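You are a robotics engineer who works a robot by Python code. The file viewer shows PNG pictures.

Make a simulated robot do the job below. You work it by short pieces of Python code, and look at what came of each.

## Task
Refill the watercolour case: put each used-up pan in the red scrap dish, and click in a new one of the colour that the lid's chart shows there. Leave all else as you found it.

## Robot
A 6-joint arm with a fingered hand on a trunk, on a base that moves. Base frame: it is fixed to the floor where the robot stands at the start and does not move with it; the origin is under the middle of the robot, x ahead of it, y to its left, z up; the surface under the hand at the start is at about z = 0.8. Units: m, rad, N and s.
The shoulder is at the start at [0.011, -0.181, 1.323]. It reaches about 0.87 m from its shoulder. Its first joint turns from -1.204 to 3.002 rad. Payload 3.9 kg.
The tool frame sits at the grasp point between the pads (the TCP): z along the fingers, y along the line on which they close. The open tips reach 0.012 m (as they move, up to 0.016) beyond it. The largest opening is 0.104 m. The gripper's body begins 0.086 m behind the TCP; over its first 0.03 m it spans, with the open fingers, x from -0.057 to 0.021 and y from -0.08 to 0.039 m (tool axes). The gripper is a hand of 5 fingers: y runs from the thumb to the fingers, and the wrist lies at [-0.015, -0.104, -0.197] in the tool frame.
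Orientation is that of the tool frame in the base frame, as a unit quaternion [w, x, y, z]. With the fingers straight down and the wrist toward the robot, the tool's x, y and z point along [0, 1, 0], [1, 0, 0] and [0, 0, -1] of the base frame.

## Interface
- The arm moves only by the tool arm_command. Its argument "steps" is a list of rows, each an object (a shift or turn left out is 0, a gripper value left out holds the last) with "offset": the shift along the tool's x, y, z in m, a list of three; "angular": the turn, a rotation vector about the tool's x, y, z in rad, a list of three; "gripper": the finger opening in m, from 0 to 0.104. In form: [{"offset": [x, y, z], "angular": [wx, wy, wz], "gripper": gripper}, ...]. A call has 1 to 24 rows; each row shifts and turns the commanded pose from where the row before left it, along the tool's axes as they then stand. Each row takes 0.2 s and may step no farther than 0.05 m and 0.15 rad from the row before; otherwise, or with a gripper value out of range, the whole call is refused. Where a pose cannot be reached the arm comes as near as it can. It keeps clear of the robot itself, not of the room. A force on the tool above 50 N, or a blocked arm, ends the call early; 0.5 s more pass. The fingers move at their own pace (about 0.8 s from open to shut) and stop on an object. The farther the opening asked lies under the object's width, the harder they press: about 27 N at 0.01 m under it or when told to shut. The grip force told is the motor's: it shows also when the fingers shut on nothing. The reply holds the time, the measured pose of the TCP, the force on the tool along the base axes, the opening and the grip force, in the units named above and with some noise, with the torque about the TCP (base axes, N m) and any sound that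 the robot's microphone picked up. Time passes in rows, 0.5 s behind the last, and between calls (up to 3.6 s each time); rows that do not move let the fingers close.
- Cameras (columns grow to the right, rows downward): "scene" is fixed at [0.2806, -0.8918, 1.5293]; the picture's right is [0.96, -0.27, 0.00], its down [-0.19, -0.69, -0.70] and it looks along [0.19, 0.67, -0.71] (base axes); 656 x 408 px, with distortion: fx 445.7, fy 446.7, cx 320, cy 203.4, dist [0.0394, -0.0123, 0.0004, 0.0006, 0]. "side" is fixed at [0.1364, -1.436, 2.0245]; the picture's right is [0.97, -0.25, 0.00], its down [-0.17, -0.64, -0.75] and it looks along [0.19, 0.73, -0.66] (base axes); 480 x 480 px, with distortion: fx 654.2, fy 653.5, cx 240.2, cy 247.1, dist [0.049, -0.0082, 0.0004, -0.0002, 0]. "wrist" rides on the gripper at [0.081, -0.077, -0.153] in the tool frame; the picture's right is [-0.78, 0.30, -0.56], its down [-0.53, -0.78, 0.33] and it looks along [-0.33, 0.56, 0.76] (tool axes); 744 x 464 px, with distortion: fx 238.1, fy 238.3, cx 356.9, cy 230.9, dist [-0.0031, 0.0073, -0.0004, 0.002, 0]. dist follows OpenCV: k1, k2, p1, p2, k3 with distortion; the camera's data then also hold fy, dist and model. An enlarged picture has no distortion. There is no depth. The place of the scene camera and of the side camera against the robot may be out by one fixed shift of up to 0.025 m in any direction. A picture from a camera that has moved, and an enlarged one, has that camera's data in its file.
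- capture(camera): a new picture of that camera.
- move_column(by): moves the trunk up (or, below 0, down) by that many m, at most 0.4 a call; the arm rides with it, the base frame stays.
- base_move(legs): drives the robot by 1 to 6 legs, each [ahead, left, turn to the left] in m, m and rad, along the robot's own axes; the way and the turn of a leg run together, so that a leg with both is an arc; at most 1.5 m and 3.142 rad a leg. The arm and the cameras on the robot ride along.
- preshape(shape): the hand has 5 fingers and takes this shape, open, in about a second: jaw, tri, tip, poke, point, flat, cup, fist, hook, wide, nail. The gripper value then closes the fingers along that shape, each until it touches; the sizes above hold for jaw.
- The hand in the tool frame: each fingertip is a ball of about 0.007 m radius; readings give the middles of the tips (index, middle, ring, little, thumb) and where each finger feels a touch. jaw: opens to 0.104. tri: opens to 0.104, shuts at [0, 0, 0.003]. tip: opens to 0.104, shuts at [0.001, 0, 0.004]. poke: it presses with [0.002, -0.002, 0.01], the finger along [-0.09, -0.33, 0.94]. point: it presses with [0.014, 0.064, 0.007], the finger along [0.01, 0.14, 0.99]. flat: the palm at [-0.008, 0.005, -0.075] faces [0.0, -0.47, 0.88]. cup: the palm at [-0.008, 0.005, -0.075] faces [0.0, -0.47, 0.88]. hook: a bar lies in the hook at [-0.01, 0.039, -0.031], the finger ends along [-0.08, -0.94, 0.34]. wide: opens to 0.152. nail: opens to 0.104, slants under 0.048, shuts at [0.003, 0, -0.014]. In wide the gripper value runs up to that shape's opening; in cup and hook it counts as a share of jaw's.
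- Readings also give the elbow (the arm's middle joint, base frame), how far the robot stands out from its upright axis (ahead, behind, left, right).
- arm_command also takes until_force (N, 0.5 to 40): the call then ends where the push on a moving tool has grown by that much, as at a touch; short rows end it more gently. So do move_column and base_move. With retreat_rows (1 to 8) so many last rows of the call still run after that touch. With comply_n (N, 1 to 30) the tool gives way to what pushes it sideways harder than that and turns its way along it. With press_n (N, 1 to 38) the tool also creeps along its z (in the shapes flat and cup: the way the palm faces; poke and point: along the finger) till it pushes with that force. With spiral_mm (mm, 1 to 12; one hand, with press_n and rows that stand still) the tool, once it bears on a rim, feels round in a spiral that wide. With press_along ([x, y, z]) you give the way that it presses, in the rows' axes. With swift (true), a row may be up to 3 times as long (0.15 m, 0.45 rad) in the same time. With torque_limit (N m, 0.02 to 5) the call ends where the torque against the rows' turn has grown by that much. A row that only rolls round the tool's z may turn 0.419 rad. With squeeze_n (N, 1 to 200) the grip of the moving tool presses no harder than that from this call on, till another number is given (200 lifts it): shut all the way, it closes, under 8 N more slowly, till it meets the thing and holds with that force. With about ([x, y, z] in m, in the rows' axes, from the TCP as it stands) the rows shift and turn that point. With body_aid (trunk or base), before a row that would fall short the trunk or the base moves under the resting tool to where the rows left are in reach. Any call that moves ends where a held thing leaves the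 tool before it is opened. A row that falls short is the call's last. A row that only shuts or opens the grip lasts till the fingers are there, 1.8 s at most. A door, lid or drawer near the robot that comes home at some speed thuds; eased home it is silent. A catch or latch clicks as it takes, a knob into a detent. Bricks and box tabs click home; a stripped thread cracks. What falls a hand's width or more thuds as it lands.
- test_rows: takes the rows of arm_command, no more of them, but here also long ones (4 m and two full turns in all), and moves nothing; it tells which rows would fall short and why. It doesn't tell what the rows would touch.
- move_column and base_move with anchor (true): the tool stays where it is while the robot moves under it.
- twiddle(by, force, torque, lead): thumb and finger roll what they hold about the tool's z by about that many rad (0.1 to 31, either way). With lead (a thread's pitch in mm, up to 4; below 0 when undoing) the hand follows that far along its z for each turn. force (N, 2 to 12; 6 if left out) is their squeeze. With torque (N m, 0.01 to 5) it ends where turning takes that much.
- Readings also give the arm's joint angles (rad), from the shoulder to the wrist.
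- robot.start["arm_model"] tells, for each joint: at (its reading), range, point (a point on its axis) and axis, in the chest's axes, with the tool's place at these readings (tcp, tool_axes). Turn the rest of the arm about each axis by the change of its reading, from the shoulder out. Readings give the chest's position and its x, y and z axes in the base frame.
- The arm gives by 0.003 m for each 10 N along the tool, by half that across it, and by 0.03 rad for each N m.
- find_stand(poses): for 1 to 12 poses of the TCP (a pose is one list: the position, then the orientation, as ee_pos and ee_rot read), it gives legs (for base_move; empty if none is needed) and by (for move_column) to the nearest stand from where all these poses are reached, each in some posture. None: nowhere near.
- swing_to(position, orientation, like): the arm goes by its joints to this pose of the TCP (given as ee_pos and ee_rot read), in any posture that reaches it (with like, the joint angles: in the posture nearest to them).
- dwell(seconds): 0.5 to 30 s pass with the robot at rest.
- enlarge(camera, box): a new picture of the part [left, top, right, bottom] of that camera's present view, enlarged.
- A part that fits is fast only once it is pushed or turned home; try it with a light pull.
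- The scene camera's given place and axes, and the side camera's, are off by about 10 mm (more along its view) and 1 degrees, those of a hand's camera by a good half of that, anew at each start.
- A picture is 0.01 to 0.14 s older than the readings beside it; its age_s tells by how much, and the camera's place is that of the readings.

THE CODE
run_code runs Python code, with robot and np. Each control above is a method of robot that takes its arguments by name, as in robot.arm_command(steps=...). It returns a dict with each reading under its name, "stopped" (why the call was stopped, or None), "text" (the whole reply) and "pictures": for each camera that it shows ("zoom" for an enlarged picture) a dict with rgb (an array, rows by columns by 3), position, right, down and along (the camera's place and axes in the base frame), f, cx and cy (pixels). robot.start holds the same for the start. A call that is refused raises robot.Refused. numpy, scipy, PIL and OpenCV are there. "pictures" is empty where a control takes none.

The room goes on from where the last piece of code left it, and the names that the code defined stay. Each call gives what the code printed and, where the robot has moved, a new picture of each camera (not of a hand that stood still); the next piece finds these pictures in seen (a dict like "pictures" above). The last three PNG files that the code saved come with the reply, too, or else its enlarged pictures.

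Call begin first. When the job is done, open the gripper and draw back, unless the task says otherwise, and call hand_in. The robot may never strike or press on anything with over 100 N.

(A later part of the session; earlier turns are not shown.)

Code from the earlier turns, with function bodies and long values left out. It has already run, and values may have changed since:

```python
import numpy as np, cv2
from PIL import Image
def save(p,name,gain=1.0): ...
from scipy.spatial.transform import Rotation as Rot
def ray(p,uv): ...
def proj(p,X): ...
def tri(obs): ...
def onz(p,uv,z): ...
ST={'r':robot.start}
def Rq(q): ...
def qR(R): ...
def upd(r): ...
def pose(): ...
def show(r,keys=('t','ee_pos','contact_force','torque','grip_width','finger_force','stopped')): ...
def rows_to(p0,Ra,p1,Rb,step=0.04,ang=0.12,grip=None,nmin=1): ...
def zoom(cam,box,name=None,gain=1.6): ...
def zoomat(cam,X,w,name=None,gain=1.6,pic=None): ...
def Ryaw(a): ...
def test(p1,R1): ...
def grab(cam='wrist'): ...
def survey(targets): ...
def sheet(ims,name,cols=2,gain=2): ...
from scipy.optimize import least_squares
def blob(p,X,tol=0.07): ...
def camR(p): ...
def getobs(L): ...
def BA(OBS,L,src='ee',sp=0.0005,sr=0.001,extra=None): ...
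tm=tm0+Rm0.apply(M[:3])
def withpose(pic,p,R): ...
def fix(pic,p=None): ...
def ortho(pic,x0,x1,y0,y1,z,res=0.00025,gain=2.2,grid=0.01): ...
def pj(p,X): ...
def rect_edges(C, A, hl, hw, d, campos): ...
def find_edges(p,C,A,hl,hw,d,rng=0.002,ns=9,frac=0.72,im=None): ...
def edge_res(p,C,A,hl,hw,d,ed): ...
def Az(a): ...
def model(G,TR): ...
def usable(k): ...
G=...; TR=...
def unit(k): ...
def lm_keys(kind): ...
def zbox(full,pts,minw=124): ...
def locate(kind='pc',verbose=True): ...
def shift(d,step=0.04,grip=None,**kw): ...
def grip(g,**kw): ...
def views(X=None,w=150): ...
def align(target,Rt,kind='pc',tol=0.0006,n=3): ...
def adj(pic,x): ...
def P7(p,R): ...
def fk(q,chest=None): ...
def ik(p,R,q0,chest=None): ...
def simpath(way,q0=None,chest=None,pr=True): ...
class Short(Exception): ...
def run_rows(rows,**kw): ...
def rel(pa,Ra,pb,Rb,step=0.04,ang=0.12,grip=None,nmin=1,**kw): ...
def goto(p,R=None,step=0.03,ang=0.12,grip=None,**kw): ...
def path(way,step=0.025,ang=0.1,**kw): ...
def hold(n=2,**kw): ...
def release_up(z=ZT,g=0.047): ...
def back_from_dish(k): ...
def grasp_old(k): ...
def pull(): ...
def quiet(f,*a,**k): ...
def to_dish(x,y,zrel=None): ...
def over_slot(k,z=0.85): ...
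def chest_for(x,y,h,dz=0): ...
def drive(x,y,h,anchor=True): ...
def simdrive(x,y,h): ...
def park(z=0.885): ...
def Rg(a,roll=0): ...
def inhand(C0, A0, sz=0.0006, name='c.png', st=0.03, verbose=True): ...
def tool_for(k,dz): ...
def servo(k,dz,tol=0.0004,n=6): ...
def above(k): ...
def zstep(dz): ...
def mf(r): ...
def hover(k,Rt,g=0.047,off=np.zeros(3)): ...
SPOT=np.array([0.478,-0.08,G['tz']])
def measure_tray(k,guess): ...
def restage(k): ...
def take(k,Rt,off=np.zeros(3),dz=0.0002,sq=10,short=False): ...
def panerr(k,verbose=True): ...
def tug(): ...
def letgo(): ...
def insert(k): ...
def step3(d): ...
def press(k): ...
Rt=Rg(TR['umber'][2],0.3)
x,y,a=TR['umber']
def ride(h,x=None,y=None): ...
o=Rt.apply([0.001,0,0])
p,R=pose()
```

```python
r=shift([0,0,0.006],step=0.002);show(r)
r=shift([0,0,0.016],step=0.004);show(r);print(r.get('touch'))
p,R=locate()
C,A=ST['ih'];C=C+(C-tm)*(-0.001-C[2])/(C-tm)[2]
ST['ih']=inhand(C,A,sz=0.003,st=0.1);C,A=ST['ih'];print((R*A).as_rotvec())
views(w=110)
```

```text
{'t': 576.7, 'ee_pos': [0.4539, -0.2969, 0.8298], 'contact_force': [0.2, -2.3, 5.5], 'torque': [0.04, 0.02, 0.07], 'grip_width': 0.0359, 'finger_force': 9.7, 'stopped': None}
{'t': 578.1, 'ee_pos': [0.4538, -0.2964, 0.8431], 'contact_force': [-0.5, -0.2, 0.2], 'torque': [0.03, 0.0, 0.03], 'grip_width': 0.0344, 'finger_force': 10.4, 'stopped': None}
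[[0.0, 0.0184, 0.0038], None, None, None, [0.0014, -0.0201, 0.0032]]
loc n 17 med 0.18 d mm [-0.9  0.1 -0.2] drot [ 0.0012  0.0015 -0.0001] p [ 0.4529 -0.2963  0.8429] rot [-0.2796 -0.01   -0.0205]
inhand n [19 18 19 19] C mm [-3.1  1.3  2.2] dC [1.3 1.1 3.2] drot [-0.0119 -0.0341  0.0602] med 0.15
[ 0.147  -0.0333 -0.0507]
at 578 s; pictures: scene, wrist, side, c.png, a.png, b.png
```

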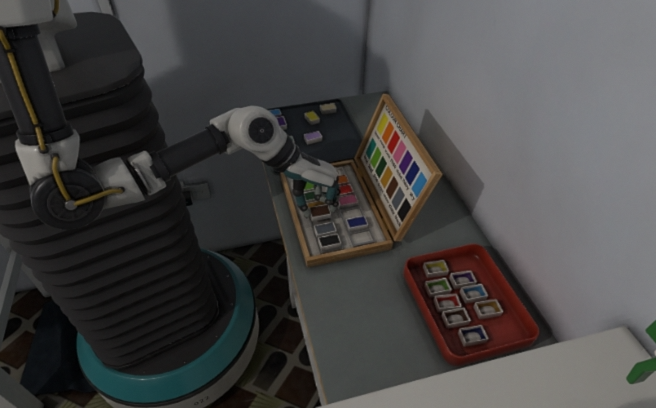

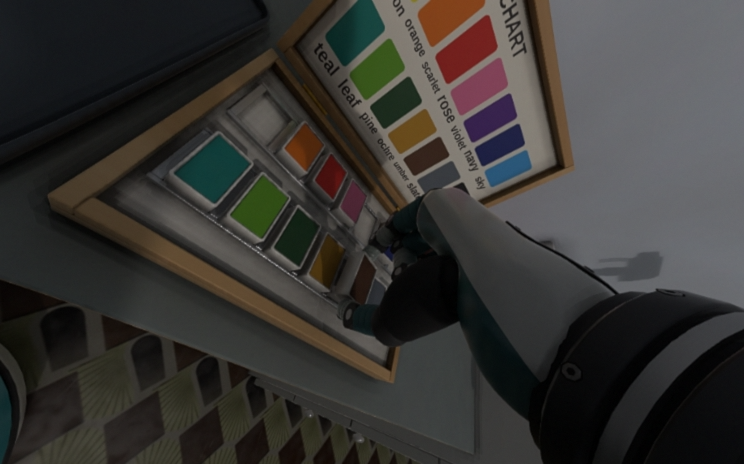

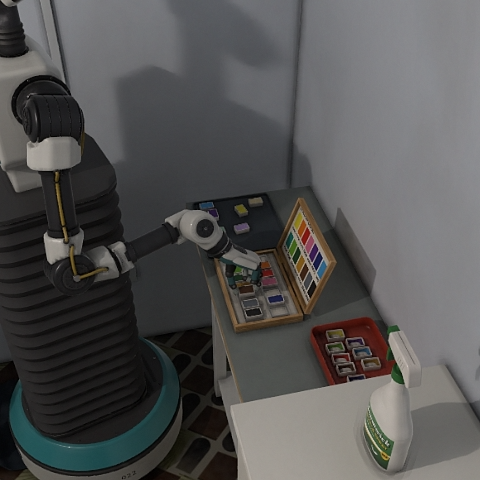

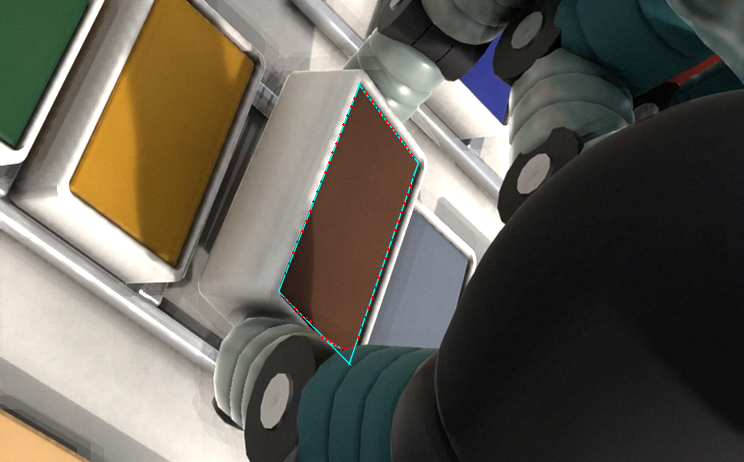

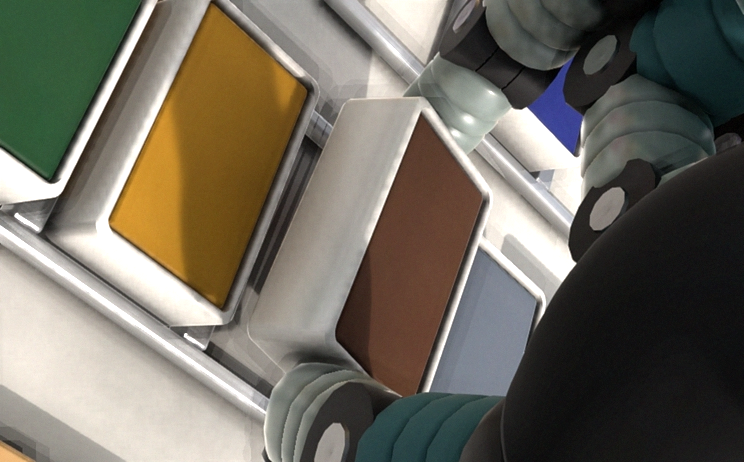

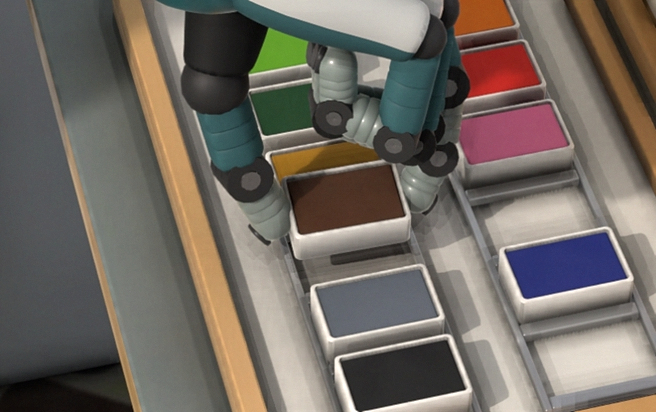

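```python
def inhand(C0,A0,sz=0.0006,name='c.png',st=0.03,verbose=True):
    full=grab();ft=withpose(full,np.zeros(3),Rot.identity());u,v=proj(ft,C0)[0]
    z=withpose(zoom('wrist',[u-70,v-44,u+70,v+44]),np.zeros(3),Rot.identity());im=z['rgb'].astype(np.float32)
    x=np.zeros(7)
    def po(x): return C0+x[:3],(Rot.from_rotvec(x[3:6])*A0)
    for rng in(0.003,0.0015,0.001):
        C,A=po(x);ed=find_edges(z,C,A.as_matrix(),G['hl'],G['hw'],G['d'],rng=rng,ns=19,frac=0.85,im=im)
        assert len(ed)>=20,len(ed)
        def res(x):
            C,A=po(x);r=edge_res(z,C,A.as_matrix(),G['hl']+x[6],G['hw']+x[6],G['d'],ed)
            return np.concatenate([np.sign(r)*np.sqrt(np.log1p(r**2))*0.5,x[:2]/0.003,[x[2]/(sz*0.3)],x[3:5]/st,[x[5]/0.05,x[6]/0.0003]])
        s=least_squares(res,x,x_scale=0.001);x=s.x
    C,A=po(x);o=np.clip(im*2.4,0,255).astype(np.uint8).copy()
    for m,t,ht,_ in rect_edges(C,A.as_matrix(),G['hl'],G['hw'],G['d'],z['position']):
        a,b=pj(z,np.array([m-t*ht,m+t*ht]));cv2.line(o,tuple(np.round(a*16).astype(int)),tuple(np.round(b*16).astype(int)),(0,255,255),1,cv2.LINE_AA,4)
    if name:Image.fromarray(o).save(name)
    if verbose:print('inhand n',np.bincount([e[0] for e in ed],minlength=4),'C mm',np.round(C*1000,1),'dC',np.round(x[:3]*1000,1),'drot',x[3:6],'grow mm %.2f'%(x[6]*1000))
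    return C,A
C,A=ST['ih'];C=C+(C-tm)*(0.0-C[2])/(C-tm)[2];ST['ih']=inhand(C,A,sz=0.0003)
ride(0.76)
C,A=ST['ih'];Rt=Rg(0.03,0.38);T=SPOT-Rt.apply(C)
print((Rt*A).as_rotvec());simpath([(T+[0,0,0.03],Rt),(T,Rt)])
goto(T+[0,0,0.035],Rt,step=0.015);goto(T+[0,0,0.01],Rt,step=0.008)
r=shift([0,0,-0.016],step=0.0015,until_force=2.5);show(r,('ee_pos','contact_force','grip_width'))
p,R=pose();Cw=p+R.apply(C);print(Cw)
release_up(0.85);ST['roll']=0
goto([SPOT[0],SPOT[1],0.85],Rg(0),ang=0.1)
measure_tray('umber',[Cw[0],Cw[1],0.0]);views()
```

```text
inhand n [19 18 19 19] C mm [-1.9  0.2  0. ] dC [-0. -0.  0.] drot [ 0.0083 -0.0001  0.0049] grow mm -0.15
[0.0134, -0.0134, 0.769] [0.4951, -0.0423, 0.8846] [-0.3, 0.216, 0.0, 2.135, -0.288, -1.321, 0.323] None []
[ 0.0466 -0.0144 -0.0096]
[ 0.4778 -0.0783  0.8462] q [-0.26  0.1   1.93 -0.6  -1.42  0.67] err 0.0000 max q2 0.14 min|q5| 1.36 elbow [ 0.13 -0.2   1.  ]
[ 0.4778 -0.0783  0.8162] q [-0.27  0.09  1.83 -0.62 -1.33  0.73] err 0.0000 max q2 0.09 min|q5| 1.33 elbow [ 0.12 -0.2   1.  ]
   STOP stopped in row 8: the force on the tool changed by as much as was asked; the commanded pose now lies on the row's line, as far along as the tool got
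{'ee_pos': [0.4771, -0.0763, 0.8172], 'contact_force': [-0.5, 1.1, 0.8], 'grip_width': 0.035}
[ 0.4774 -0.078   0.8179]
   measured umber [ 0.4769 -0.0804  0.0046] n [15 13 15 14] med 0.23
at 591 s; pictures: scene, wrist, side, c.png, a.png, b.png
```

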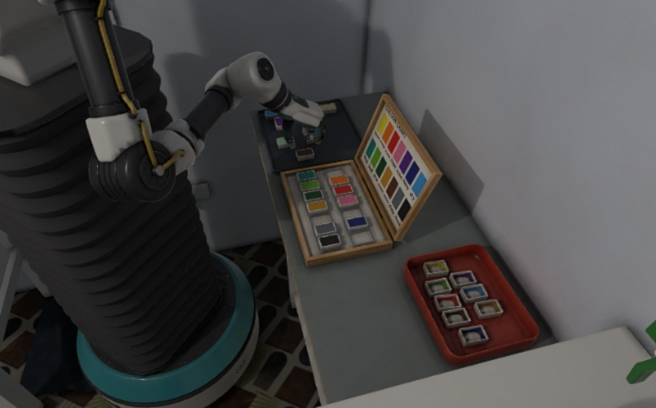

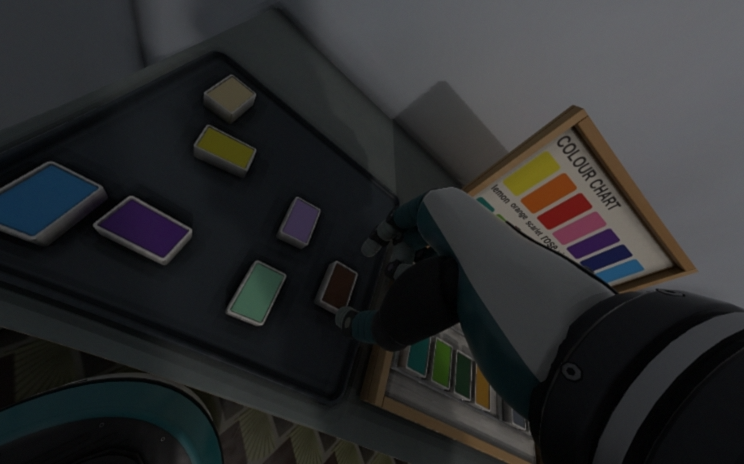

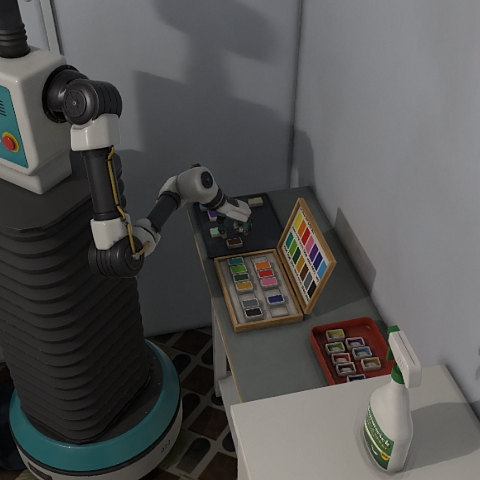

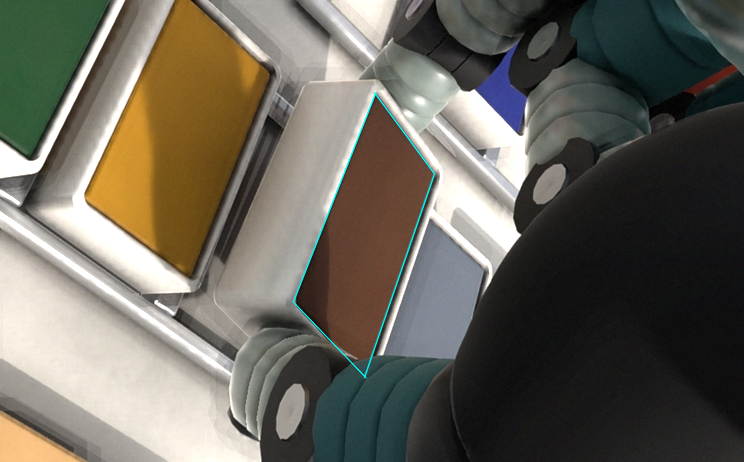

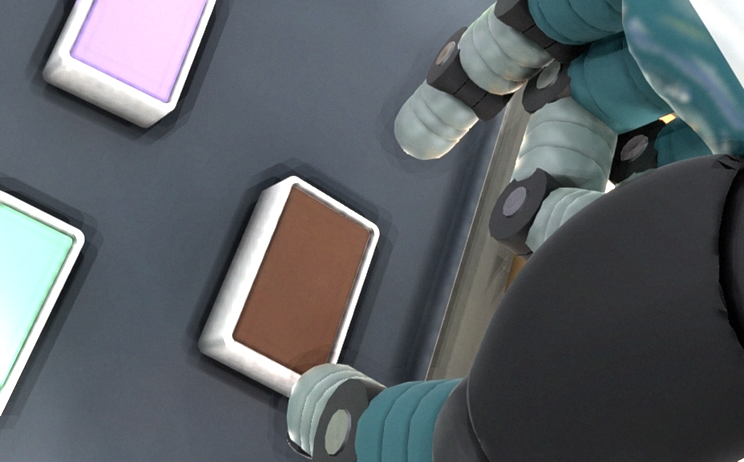

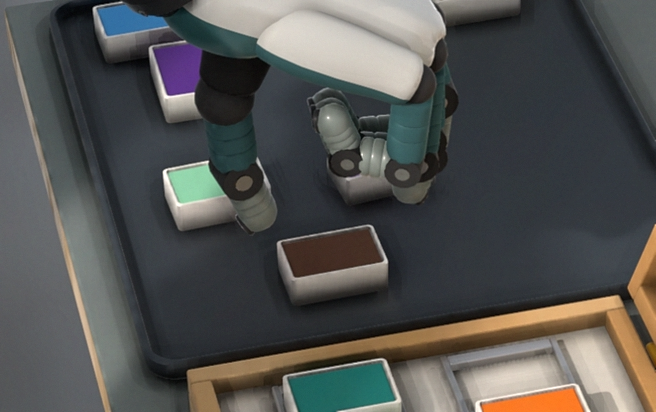

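```python
def press(k):
    snap=False;e,rv=panerr(k,verbose=False);tries=0
    for i in range(45):
        F=mf(ST['r'])[2];d=np.zeros(3)
        if np.abs(rv[:2]).max()>0.06 and not snap:
            print('   tilting, lifting');zstep(0.004);return False
        if e[2]>0.0013 and not snap:
            d[:2]=-0.6*e[:2]
            if F>2.5:
                tries+=1;print('   on the rim, lifting')
                r=zstep(0.003);e,rv=panerr(k)
                if tries>2:return False
                continue
            d[2]=0 if (np.abs(e[:2]).max()>0.0007 and e[2]<0.0065) else -0.001
        else:d[2]=-0.001
        r=step3(d);snap|='snap' in r['text']
        e,rv=panerr(k,verbose=(i%3==0 or mf(r)[2]>1))
        if snap and mf(r)[2]>4.5:break
        if mf(r)[2]>12:break
    return snap
Rt=Rg(TR['umber'][2]);hover('umber',Rt);take('umber',Rt,dz=0.001)
ride(0.2);insert('umber')
a=zoom('scene',[250,90,410,270],'a.png',1.5)
```

```text
loc n 7 med 0.21 d mm [-0.2  1.1 -0.9] drot [ 0.0005 -0.0001 -0.0002] p [ 0.4757 -0.0783  0.8409] rot [-0.0001  0.0025  0.0061]
loc n 7 med 0.22 d mm [-1.2 -0.6 -0.5] drot [ 0.0005 -0.0009  0.0004] p [ 0.4775 -0.0814  0.8385] rot [0.0004 0.0034 0.0056]
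loc n 7 med 0.21 d mm [-0.9  1.1 -0.6] drot [ 0.0001 -0.0006 -0.001 ] p [ 0.4776 -0.0794  0.8406] rot [0.0006 0.0023 0.006 ]
loc n 7 med 0.20 d mm [ 0.  -0.5 -0.2] drot [ 0.0002 -0.0001 -0.0018] p [ 0.4771 -0.0809  0.8406] rot [0.0002 0.0019 0.0056]
{'ee_pos': [0.4786, -0.0815, 0.8187], 'contact_force': [0.0, -0.1, 0.3], 'grip_width': 0.0471}
loc n 7 med 0.25 d mm [ 0.5  0.4 -1.5] drot [-0.      0.0002 -0.0017] p [ 0.4791 -0.0811  0.8172] rot [0.0016 0.0031 0.0062]
   before closing [ 0.7 -2.3  0.3]
{'ee_pos': [0.4784, -0.0816, 0.8187], 'contact_force': [-0.1, -0.7, 0.9], 'grip_width': 0.0351, 'finger_force': 9.6}
    [[0.001, 0.0195, 0.004], None, None, None, [0.0003, -0.0211, 0.003]]
inhand n [19 19 19 19] C mm [0.8 0.3 0.3] dC [ 0.1  0.6 -0. ] drot [ 0.0062 -0.     -0.0164] grow mm -0.01
{'ee_pos': [0.4783, -0.0804, 0.829], 'contact_force': [0.2, -0.2, 0.2], 'grip_width': 0.0351, 'finger_force': 9.8}
inhand n [19 19 19 19] C mm [0.8 0.3 0.3] dC [0. 0. 0.] drot [ 0.0011 -0.0033 -0.0013] grow mm -0.02
[0.0134, -0.0174, 0.184] [0.4089, -0.2466, 0.8826] [-0.307, 0.215, 0.0, 2.183, -0.056, -1.26, 0.433] None []
   pan-slot mm [-0.89  0.44 21.41] rot [-0.007  0.009 -0.026] inhand [0.6 0.7 0.3] n 15 F [-0.1 -0.4  0.1]
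   pan-slot mm [-0.93  1.36  7.24] rot [ 0.    -0.002  0.012] inhand [0.4 0.4 0.3] n 14 F [-0.1 -0.2 -0.4]
   pan-slot mm [ 0.07 -0.13  7.94] rot [ 0.002 -0.004  0.005] inhand [0.4 0.4 0.3] n 13 F [-0.4 -0.5 -0.1]
   aligned True
   pan-slot mm [ 0.29 -0.23  6.38] rot [ 0.001 -0.005  0.004] inhand [0.4 0.4 0.3] n 14 F [ 0.23 -0.13  0.12]
   pan-slot mm [ 0.68 -1.54  4.11] rot [ 0.    -0.004  0.004] inhand [0.4 0.4 0.3] n 13 F [-0.13  0.05 -0.32]
   pan-slot mm [ 0.01 -0.    1.49] rot [ 0.002 -0.009 -0.   ] inhand [0.5 0.2 0.3] n 13 F [ 0.07 -0.28 -0.11]
   pan-slot mm [-0.24 -0.05 -0.09] rot [-0.001 -0.009 -0.001] inhand [0.4 0.3 0.3] n 13 F [ 0.54 -0.13  0.11]
   pan-slot mm [-0.15 -0.02 -0.45] rot [-0.003 -0.008 -0.001] inhand [0.4 0.3 0.3] n 13 F [ 0.25 -0.09  1.6 ]
    heard: snap
   pan-slot mm [ 0.28 -0.44 -0.78] rot [-0.006 -0.003  0.001] inhand [0.2 0.4 0.3] n 13 F [ 0.38 -0.65  4.52]
   tug [1.5, 1.4, 1.5, -0.7, -1.1, -3.2]
   pan-slot mm [-0.05 -0.06 -0.05] rot [-0.006  0.003  0.002] inhand [0.6 0.6 0.3] n 13 F [ 0.53 -0.03 -3.23]
   F before release [-0.25  0.37  3.26]
at 633 s; pictures: scene, wrist, side, c.png, a.png
```

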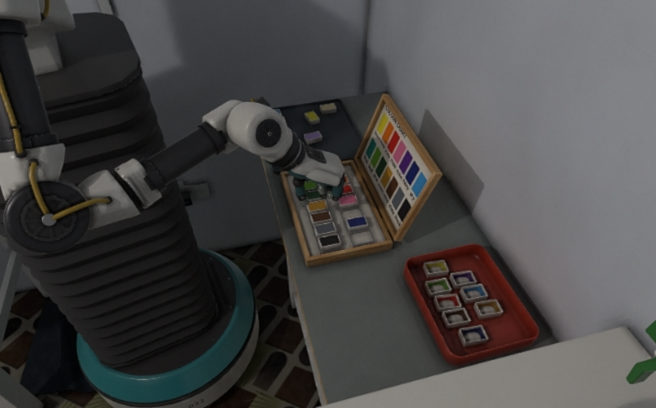

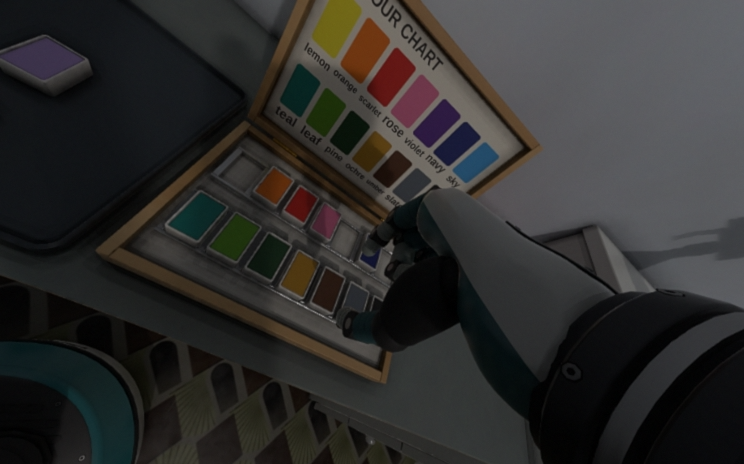

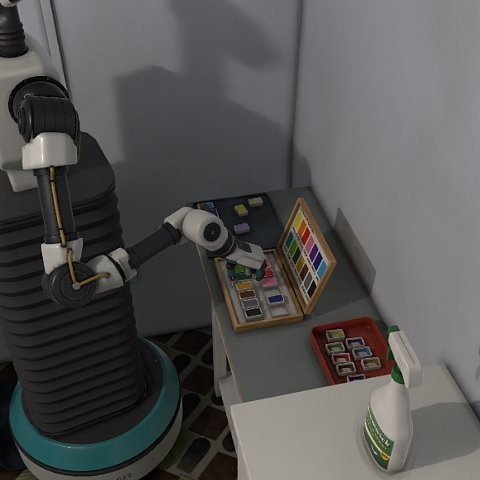

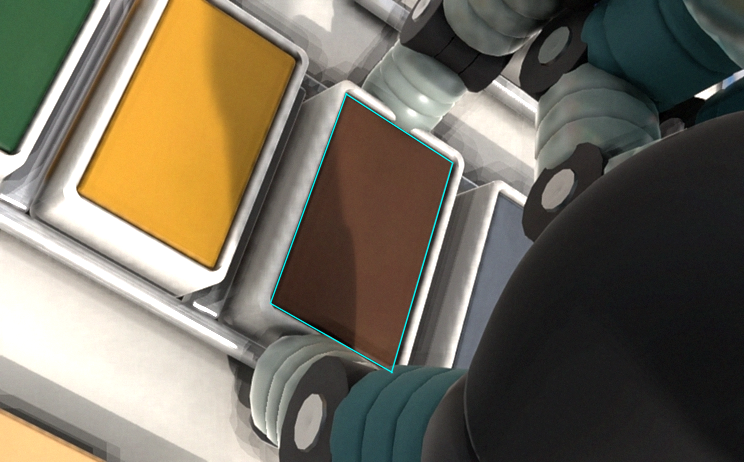

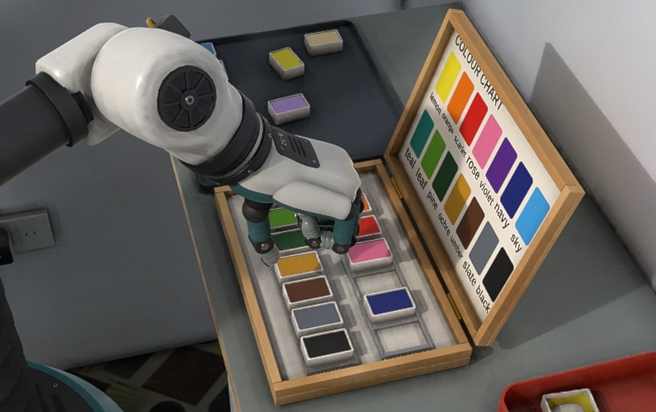

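```python
x,y,a=TR['sky'];Rt=Rg(a)
for h in(1.05,1.12,1.2):
    ch=chest_for(0.014,-0.017,h);q0,_=ik(np.array([0.43,0.15,0.885]),Rg(h-0.3),[-0.3,0.22,0,2.18,0,-1.28,0.43],ch)
    print(h);simpath([([x,y,0.87],Rt),([x,y,0.817],Rt)],q0,ch)
ride(1.14)
print(test([x,y,0.817],Rt).split('\n')[0])
hover('sky',Rt);views()
```

```text
1.05
[0.4366 0.1023 0.87  ] q [-0.26 -0.04  2.06 -0.58 -1.44  0.98] err 0.0000 max q2 0.03 min|q5| 1.32 elbow [ 0.14 -0.14  1.  ]
[0.4366 0.1023 0.817 ] q [-0.28 -0.03  1.9  -0.59 -1.29  1.09] err 0.0000 max q2 0.00 min|q5| 1.29 elbow [ 0.13 -0.15  1.  ]
1.12
[0.4366 0.1023 0.87  ] q [-0.32  0.04  2.1  -0.53 -1.48  1.09] err 0.0000 max q2 0.18 min|q5| 1.29 elbow [ 0.16 -0.16  1.  ]
[0.4366 0.1023 0.817 ] q [-0.34  0.04  1.94 -0.55 -1.32  1.18] err 0.0000 max q2 0.04 min|q5| 1.32 elbow [ 0.16 -0.17  1.  ]
1.2
[0.4366 0.1023 0.87  ] q [-0.4   0.14  2.14 -0.47 -1.53  1.22] err 0.0000 max q2 0.35 min|q5| 1.25 elbow [ 0.19 -0.18  1.01]
[0.4366 0.1023 0.817 ] q [-0.41  0.12  1.98 -0.51 -1.36  1.3 ] err 0.0000 max q2 0.12 min|q5| 1.36 elbow [ 0.18 -0.18  1.01]
[0.0157, -0.0174, 1.131] [0.4341, 0.1656, 0.8862] [-0.309, 0.232, 0.0, 2.201, -0.049, -1.288, 0.442] None []
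every row is in reach
loc n 2 med 0.17 d mm [-0.4  0.7 -0.8] drot [-0.0009  0.0003 -0.0029] p [0.4347 0.1033 0.8389] rot [0.0015 0.0001 0.0188]
loc n 3 med 0.18 d mm [-0.6 -0.1  0.6] drot [-0.0004  0.0004 -0.0015] p [0.4385 0.1023 0.8412] rot [0.0029 0.0017 0.0174]
loc n 2 med 0.19 d mm [-0.8 -0.2 -0.8] drot [-0.001   0.0002 -0.0017] p [0.4372 0.102  0.8399] rot [0.0031 0.0002 0.0182]
at 641 s; pictures: scene, wrist, side, a.png, b.png
```

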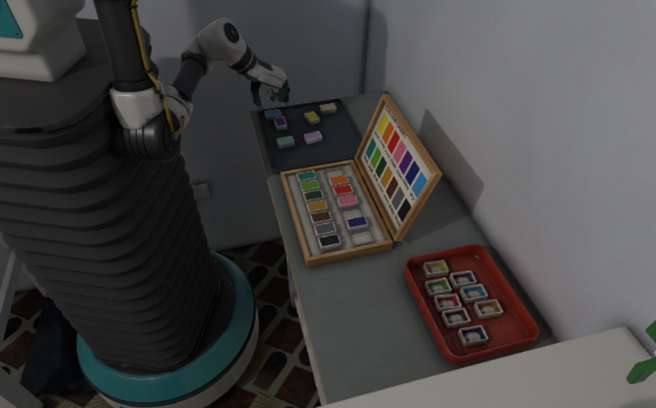

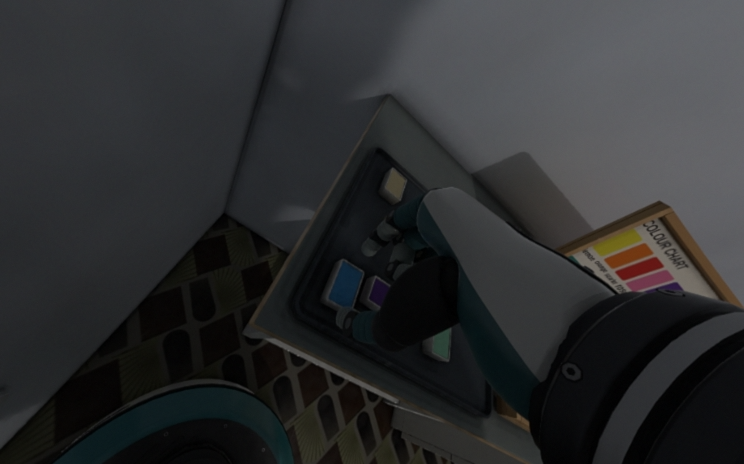

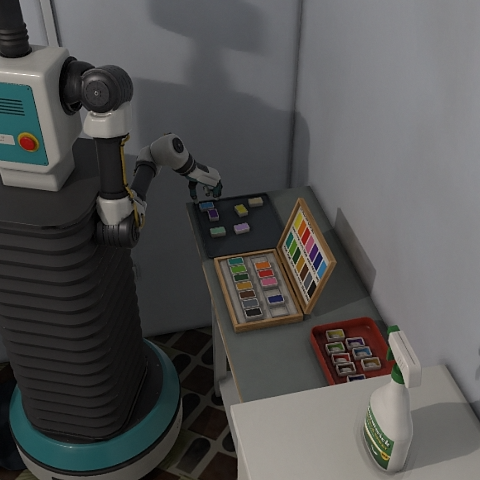

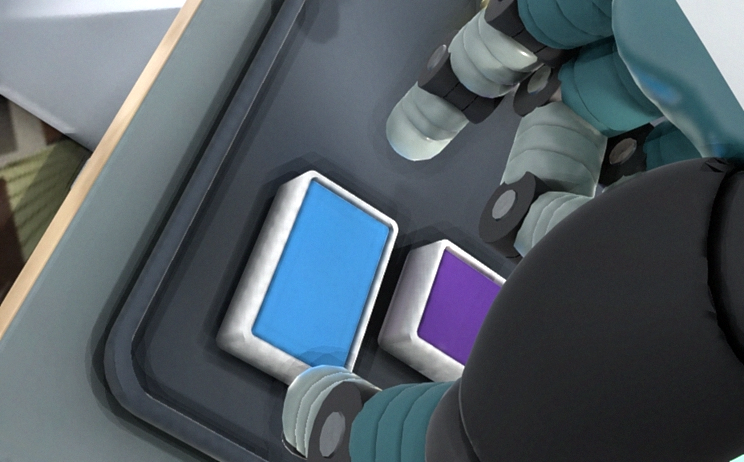

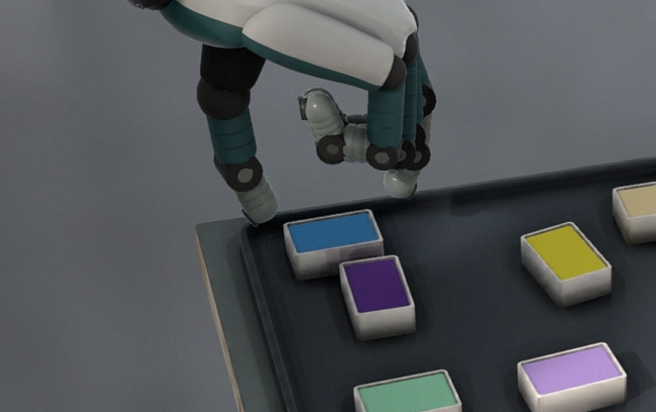

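```python
take('sky',Rt,dz=0.001)
ride(0.15);insert('sky')
a=zoom('scene',[250,90,410,270],'a.png',1.5)
```

```text
{'ee_pos': [0.4389, 0.1012, 0.8194], 'contact_force': [-0.6, 1.1, 0.1], 'grip_width': 0.0473}
loc n 2 med 0.18 d mm [-0.6  0.2 -1.2] drot [-0.0009  0.0003 -0.0031] p [0.4383 0.1014 0.8182] rot [ 0.0027 -0.      0.0189]
   before closing [ 1.  -1.7  1.3]
{'ee_pos': [0.4389, 0.1013, 0.8197], 'contact_force': [0.8, 0.5, -0.7], 'grip_width': 0.0367, 'finger_force': 9.8}
    [[0.0015, 0.0201, 0.004], None, None, None, [0.0003, -0.0197, 0.003]]
inhand n [13 12 19 19] C mm [ 1.  -0.   1.3] dC [0.1 0.3 0. ] drot [ 0.0113 -0.0028 -0.0091] grow mm -0.01
{'ee_pos': [0.4385, 0.1015, 0.8313], 'contact_force': [-0.7, -0.1, 0.2], 'grip_width': 0.0363, 'finger_force': 10.0}
inhand n [19 11 19 19] C mm [ 0.7 -0.   1.3] dC [-0.3 -0.   0. ] drot [ 0.0049 -0.0044  0.0174] grow mm -0.02
[0.0131, -0.0171, 0.14] [0.3981, -0.2653, 0.8864] [-0.298, 0.222, 0.0, 2.19, -0.051, -1.285, 0.436] None []
   pan-slot mm [-2.61  0.86 20.74] rot [ 0.004 -0.002  0.001] inhand [ 0.9 -0.3  1.3] n 14 F [ 0.4 -0.3 -0.3]
   pan-slot mm [ 0.16 -2.5   7.5 ] rot [ 0.002 -0.003  0.018] inhand [ 0.5 -0.3  1.3] n 12 F [-0.5 -0.3 -0.9]
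   pan-slot mm [ 0.81 -0.51  8.48] rot [ 0.    -0.004  0.001] inhand [ 0.5 -0.3  1.3] n 12 F [-0.7  0.6 -0.6]
   pan-slot mm [-0.42  0.22  7.7 ] rot [-0.001 -0.004  0.001] inhand [ 0.5 -0.3  1.3] n 12 F [-0.4 -0.2  0.2]
   pan-slot mm [1.41 0.99 7.74] rot [-0.003 -0.004 -0.009] inhand [ 0.7 -0.2  1.3] n 12 F [ 0.2  0.3 -0.5]
   pan-slot mm [-0.81  0.36  6.96] rot [ 0.     0.004 -0.015] inhand [ 0.9 -0.3  1.3] n 12 F [-0.4 -0.3  0.2]
   pan-slot mm [0.6  0.52 8.77] rot [-0.001 -0.004  0.003] inhand [ 0.9 -0.2  1.3] n 13 F [ 0.2 -0.5 -0.5]
   aligned False
   pan-slot mm [0.37 0.33 8.78] rot [-0.003 -0.004  0.004] inhand [ 0.9 -0.2  1.3] n 13 F [ 0.03  0.16 -0.14]
   pan-slot mm [-0.81  0.36  5.77] rot [-0.003 -0.006  0.004] inhand [ 0.9 -0.3  1.3] n 12 F [ 0.18  0.18 -0.48]
   pan-slot mm [ 0.94 -0.6   4.81] rot [-0.005 -0.006  0.011] inhand [ 0.7 -0.2  1.3] n 12 F [0.1  1.05 0.92]
   pan-slot mm [-0.45  0.19  2.05] rot [-0.006 -0.004  0.01 ] inhand [ 0.6 -0.4  1.3] n 11 F [-1.03 -0.01  0.19]
    heard: snap
   pan-slot mm [-0.34  0.23  0.68] rot [-0.012  0.003  0.009] inhand [ 0.5 -0.1  1.3] n 11 F [-1.05 -0.26  3.06]
   pan-slot mm [-0.37  0.18  0.7 ] rot [-0.012  0.005  0.008] inhand [ 0.8 -0.2  1.3] n 11 F [-1.26  0.9   2.95]
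   pan-slot mm [-0.24  0.09  0.46] rot [-0.014  0.004  0.007] inhand [ 0.6 -0.2  1.3] n 11 F [-1.47  0.22  4.74]
   tug [3.6, 2.3, 2.1, 0.3, -0.4, -1.0, -1.7]
   pan-slot mm [-0.59  0.47  1.18] rot [-0.016  0.007  0.008] inhand [ 0.8 -0.1  1.3] n 11 F [-0.53  0.97 -1.7 ]
   F before release [-1.55  0.19  2.5 ]
at 686 s; pictures: scene, wrist, side, c.png, a.png
```

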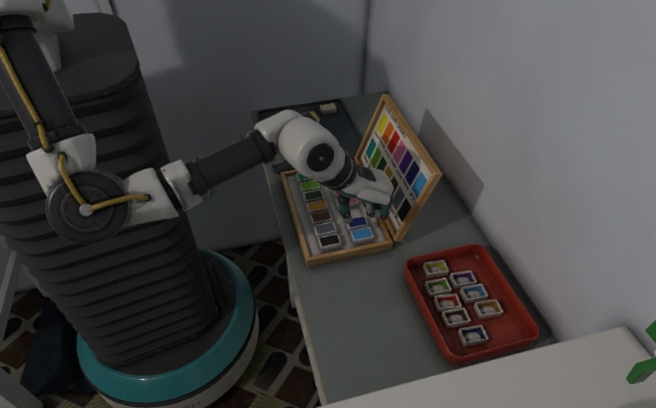

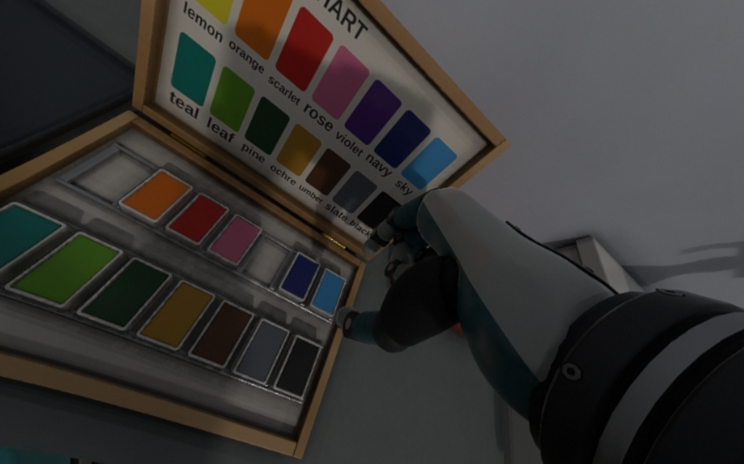

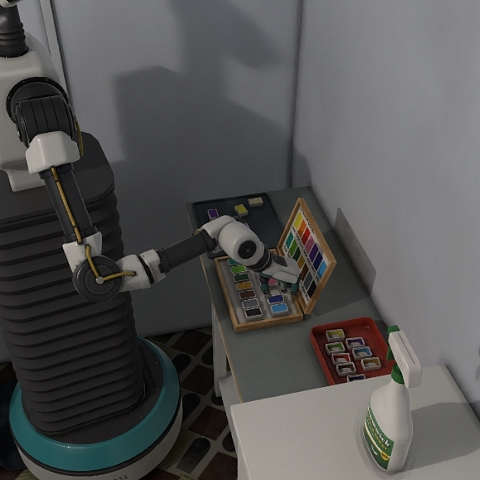

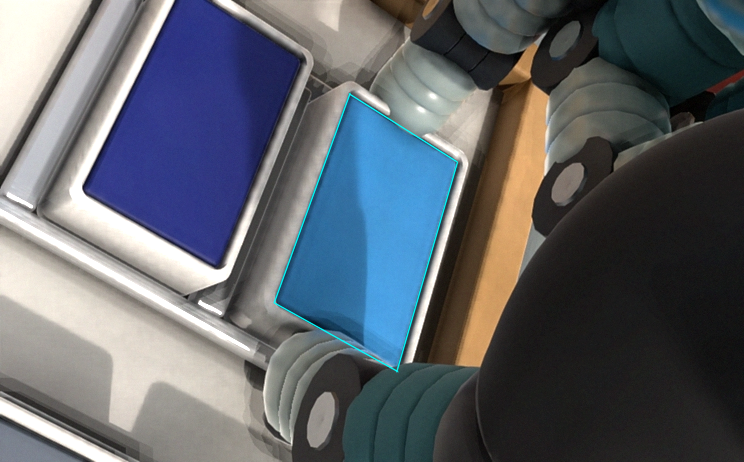

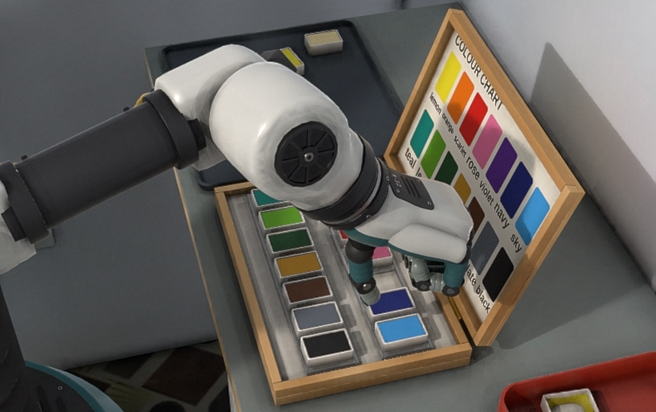

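```python
ride(0.72)
x,y,a=TR['violet'];Rt=Rg(a)
simpath([([x,y,0.87],Rt),([x,y,0.817],Rt)])
hover('violet',Rt);take('violet',Rt,dz=0.001)
ride(0.2);insert('violet')
a=zoom('scene',[250,90,410,270],'a.png',1.5)
```

```text
[0.0188, -0.019, 0.717] [0.4698, -0.0176, 0.8833] [-0.307, 0.222, 0.0, 2.189, -0.051, -1.281, 0.429] None []
[0.4469 0.0584 0.87  ] q [-0.1   0.37  2.05  0.77 -1.39 -0.62] err 0.0000 max q2 0.38 min|q5| 1.22 elbow [ 0.22 -0.24  1.01]
[0.4469 0.0584 0.817 ] q [-0.11  0.3   1.9   0.74 -1.29 -0.75] err 0.0000 max q2 0.30 min|q5| 1.29 elbow [ 0.2  -0.23  1.01]
loc n 3 med 0.21 d mm [ 0.7 -0.6  1. ] drot [-0.0036  0.0013  0.0018] p [0.4473 0.0586 0.8391] rot [ 0.0052 -0.0038  1.5484]
{'ee_pos': [0.4445, 0.0589, 0.8203], 'contact_force': [0.9, -0.7, 0.1], 'grip_width': 0.0473}
loc n 3 med 0.20 d mm [ 2.   0.5 -1. ] drot [-0.003   0.001   0.0001] p [0.4465 0.0594 0.8193] rot [ 0.0049 -0.0026  1.5495]
   before closing [-0.4 -1.   2.4]
{'ee_pos': [0.445, 0.0595, 0.8197], 'contact_force': [-0.4, -0.1, 0.4], 'grip_width': 0.0354, 'finger_force': 9.9}
    [[0.0002, 0.02, 0.004], None, None, None, [0.0002, -0.0196, 0.0029]]
inhand n [19 18 19 19] C mm [-0.3  0.6  2.4] dC [ 0.1  0.9 -0. ] drot [-0.0004  0.0051 -0.0097] grow mm 0.00
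{'ee_pos': [0.4471, 0.0568, 0.8317], 'contact_force': [0.6, 0.0, 0.4], 'grip_width': 0.0354, 'finger_force': 10.0}
inhand n [19 19 19 18] C mm [-0.3  0.6  2.4] dC [-0. -0.  0.] drot [-0.0028 -0.0011 -0.0006] grow mm -0.02
[0.0122, -0.0208, 0.206] [0.416, -0.2463, 0.8851] [-0.309, 0.253, 0.0, 2.187, -0.031, -1.267, 0.456] None []
   pan-slot mm [-0.43 -1.12 19.25] rot [-0.011  0.01   0.001] inhand [-0.4  0.8  2.4] n 16 F [-0.6 -0.6  0.2]
   pan-slot mm [0.44 1.46 8.8 ] rot [-0.014  0.015 -0.002] inhand [-0.4  0.8  2.4] n 15 F [ 0.6  0.3 -0.2]
   pan-slot mm [-0.33 -0.43  8.74] rot [-0.004  0.005 -0.038] inhand [-0.4  0.8  2.4] n 14 F [-0.3 -0.5  0.4]
   pan-slot mm [-0.11 -0.57  7.98] rot [-0.006 -0.007 -0.001] inhand [-0.3  0.9  2.4] n 15 F [-1.3 -0.5 -0.7]
   pan-slot mm [-0.58 -0.37  8.18] rot [-0.008 -0.007 -0.   ] inhand [-0.4  0.8  2.4] n 15 F [0.2 0.1 0.5]
   pan-slot mm [-0.83  0.51  8.01] rot [-0.01  -0.007  0.013] inhand [-0.7  0.9  2.4] n 15 F [1.1 0.5 0.1]
   pan-slot mm [0.47 0.01 8.88] rot [ 0.001 -0.     0.004] inhand [-0.7  0.9  2.4] n 15 F [0.8 0.1 0. ]
   aligned False
   pan-slot mm [ 0.92 -0.22  7.19] rot [-0.001 -0.001  0.004] inhand [-0.7  0.9  2.4] n 15 F [-0.09 -0.2   0.37]
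   pan-slot mm [0.1  0.36 4.99] rot [-0.003 -0.     0.031] inhand [-1.3  1.   2.4] n 15 F [ 0.02  0.15 -0.33]
   pan-slot mm [ 0.44 -0.11  1.95] rot [-0.002 -0.     0.004] inhand [-0.8  0.9  2.4] n 14 F [-0.73 -0.18  0.52]
   pan-slot mm [-0.11 -0.21  0.14] rot [-0.005  0.001  0.002] inhand [-0.9  1.1  2.4] n 14 F [ 0.98 -0.07  0.57]
    heard: snap
   pan-slot mm [ 0.35 -0.41 -0.49] rot [-0.01   0.007  0.008] inhand [-1.1  1.2  2.4] n 15 F [ 0.15 -0.4   2.18]
   pan-slot mm [ 0.43 -0.48 -0.64] rot [-0.013  0.009  0.008] inhand [-1.2  1.2  2.4] n 15 F [-0.6  -0.36  3.46]
   pan-slot mm [ 0.51 -0.61 -0.82] rot [-0.014  0.007  0.008] inhand [-1.5  1.4  2.4] n 15 F [ 0.19 -0.58  4.75]
   tug [2.9, 3.1, 3.2, 2.1, 2.5, 2.7, 1.7, 1.4, -0.1, -0.7, -2.5]
   pan-slot mm [ 0.14 -0.12  0.03] rot [-0.016  0.014  0.006] inhand [-1.1  1.6  2.4] n 15 F [ 2.18 -1.79 -2.49]
   F before release [ 0.46 -1.46  2.66]
at 741 s; pictures: scene, wrist, side, c.png, a.png
```

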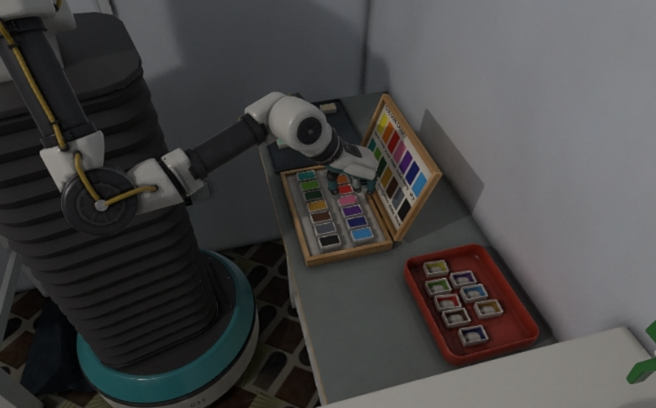

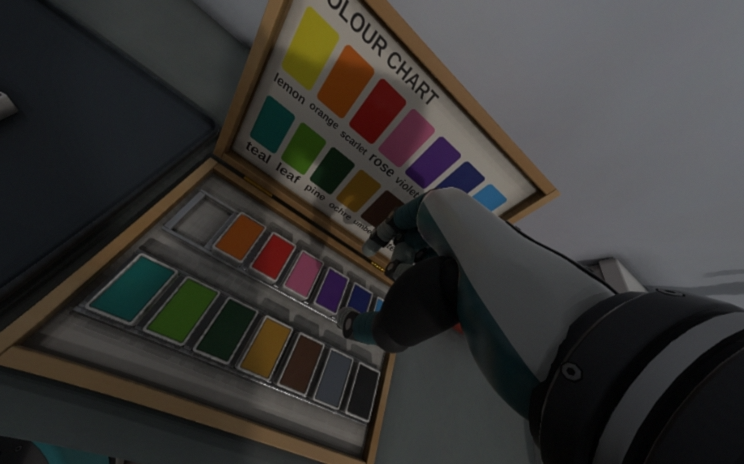

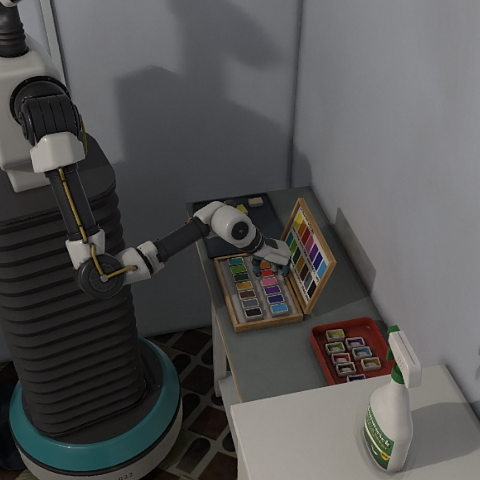

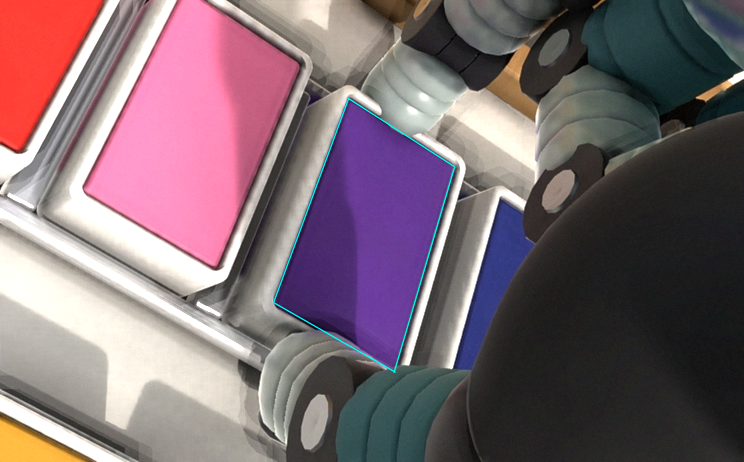

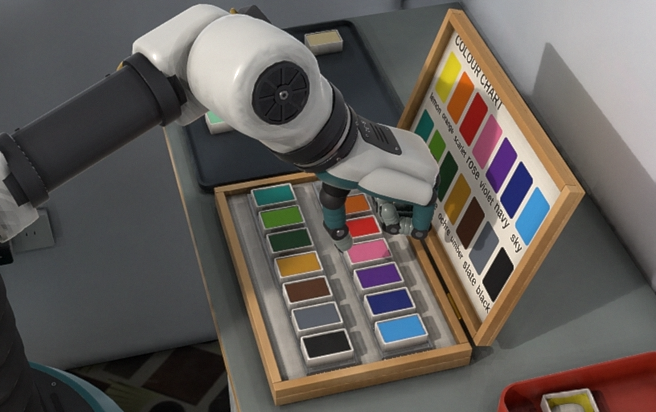

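```python
ride(0.7)
x,y,a=TR['lemon'];Rt=Rg(a)
simpath([([0.5,0.06,0.88],Rt),([x,y,0.87],Rt),([x,y,0.817],Rt)])
goto([0.5,0.06,0.88],Rt,step=0.02,ang=0.1)
hover('lemon',Rt);take('lemon',Rt,dz=0.0005)
p,R=pose();goto([p[0],p[1],0.88],R,step=0.015);goto([0.495,0.06,0.885],R,step=0.02)
ride(0.38);insert('lemon')
a=zoom('scene',[250,90,410,270],'a.png',1.5)
```

```text
[0.0181, -0.0153, 0.706] [0.4712, -0.0259, 0.8872] [-0.307, 0.237, 0.0, 2.203, -0.038, -1.297, 0.44] None []
[0.5  0.06 0.88] q [ 0.12  0.44  1.82  0.98 -1.51 -0.88] err 0.0000 max q2 0.49 min|q5| 1.22 elbow [ 0.28 -0.22  1.03]
[0.5324 0.0598 0.87  ] q [ 0.2   0.44  1.67  1.   -1.5  -0.97] err 0.0000 max q2 0.44 min|q5| 1.50 elbow [ 0.3  -0.2   1.04]
[0.5324 0.0598 0.817 ] q [ 0.21  0.39  1.51  0.95 -1.42 -1.1 ] err 0.0000 max q2 0.39 min|q5| 1.42 elbow [ 0.29 -0.18  1.03]
loc n 3 med 0.35 d mm [ 1.1  0.1 -0.9] drot [-0.0035 -0.001   0.0006] p [0.5334 0.0612 0.8388] rot [ 0.0026 -0.0021  1.7737]
loc n 3 med 0.35 d mm [0.5 0.9 0.6] drot [-0.0021 -0.0003  0.001 ] p [0.532  0.0606 0.8406] rot [ 0.0017 -0.0042  1.7739]
{'ee_pos': [0.5304, 0.0597, 0.8197], 'contact_force': [-0.4, -1.0, 0.0], 'grip_width': 0.0472}
loc n 3 med 0.39 d mm [ 2.5  0.  -0.9] drot [-0.0028 -0.0007  0.0021] p [0.5329 0.0597 0.8188] rot [ 0.0016 -0.0026  1.7738]
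   before closing [0.5 0.1 1.9]
{'ee_pos': [0.5305, 0.0601, 0.8197], 'contact_force': [-0.3, -0.2, 0.4], 'grip_width': 0.033, 'finger_force': 10.0}
    [[-0.0004, 0.019, 0.0042], None, None, None, [0.0005, -0.0211, 0.0025]]
inhand n [19 19 19 19] C mm [ 0.9 -0.6  1.9] dC [ 0.4 -0.3  0. ] drot [-0.0046 -0.0078  0.0098] grow mm -0.01
{'ee_pos': [0.5329, 0.0595, 0.8314], 'contact_force': [-0.8, 0.4, -0.7], 'grip_width': 0.033, 'finger_force': 10.6}
inhand n [19 19 19 19] C mm [ 0.9 -0.6  1.9] dC [ 0. -0.  0.] drot [-0.0018 -0.0089 -0.0005] grow mm -0.02
[0.0167, -0.0158, 0.366] [0.4481, -0.1707, 0.8837] [-0.286, 0.229, 0.0, 2.176, -0.037, -1.288, 0.426] None []
   pan-slot mm [-0.49 -1.3  21.32] rot [-0.01   0.005  0.003] inhand [ 0.7 -0.6  1.9] n 12 F [-0.2 -0.1  0. ]
   pan-slot mm [0.79 1.6  8.29] rot [-0.012  0.008  0.002] inhand [ 0.7 -0.6  1.9] n 4 F [ 0.1 -0.6 -0.9]
   pan-slot mm [0.07 0.07 8.15] rot [-0.015  0.009  0.001] inhand [ 0.7 -0.6  1.9] n 4 F [-1.   0.  -0.7]
   aligned True
   pan-slot mm [ 0.06 -0.64  7.45] rot [-0.017  0.009  0.   ] inhand [ 0.7 -0.6  1.9] n 4 F [-0.17  0.02 -0.38]
   pan-slot mm [0.11 0.02 4.32] rot [-0.022  0.011  0.021] inhand [ 0.3 -0.6  1.9] n 4 F [ 0.09 -0.31 -0.25]
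   pan-slot mm [-0.07  0.48  1.36] rot [-0.024  0.011  0.006] inhand [ 0.5 -0.6  1.9] n 4 F [-0.22 -0.15 -0.35]
   pan-slot mm [-0.18 -0.22 -0.16] rot [-0.023  0.009  0.003] inhand [ 0.6 -0.4  1.9] n 4 F [-0.04  0.22  0.61]
    heard: snap
   pan-slot mm [ 0.28 -0.18 -0.48] rot [-0.022  0.006  0.004] inhand [ 0.4 -0.4  1.9] n 4 F [-1.11  0.36  3.64]
   pan-slot mm [ 0.4  -0.33 -0.8 ] rot [-0.021  0.003  0.005] inhand [ 0.1 -0.5  1.9] n 4 F [-1.7  -0.06  5.73]
   tug [4.9, 3.2, 3.5, 2.6, 0.9, -0.6, -1.5]
   pan-slot mm [-0.04  0.13  0.12] rot [-0.019  0.006  0.004] inhand [ 0.7 -1.1  1.9] n 4 F [-0.99  1.01 -1.5 ]
   F before release [-0.53  1.49  2.15]
at 791 s; pictures: scene, wrist, side, c.png, a.png
```

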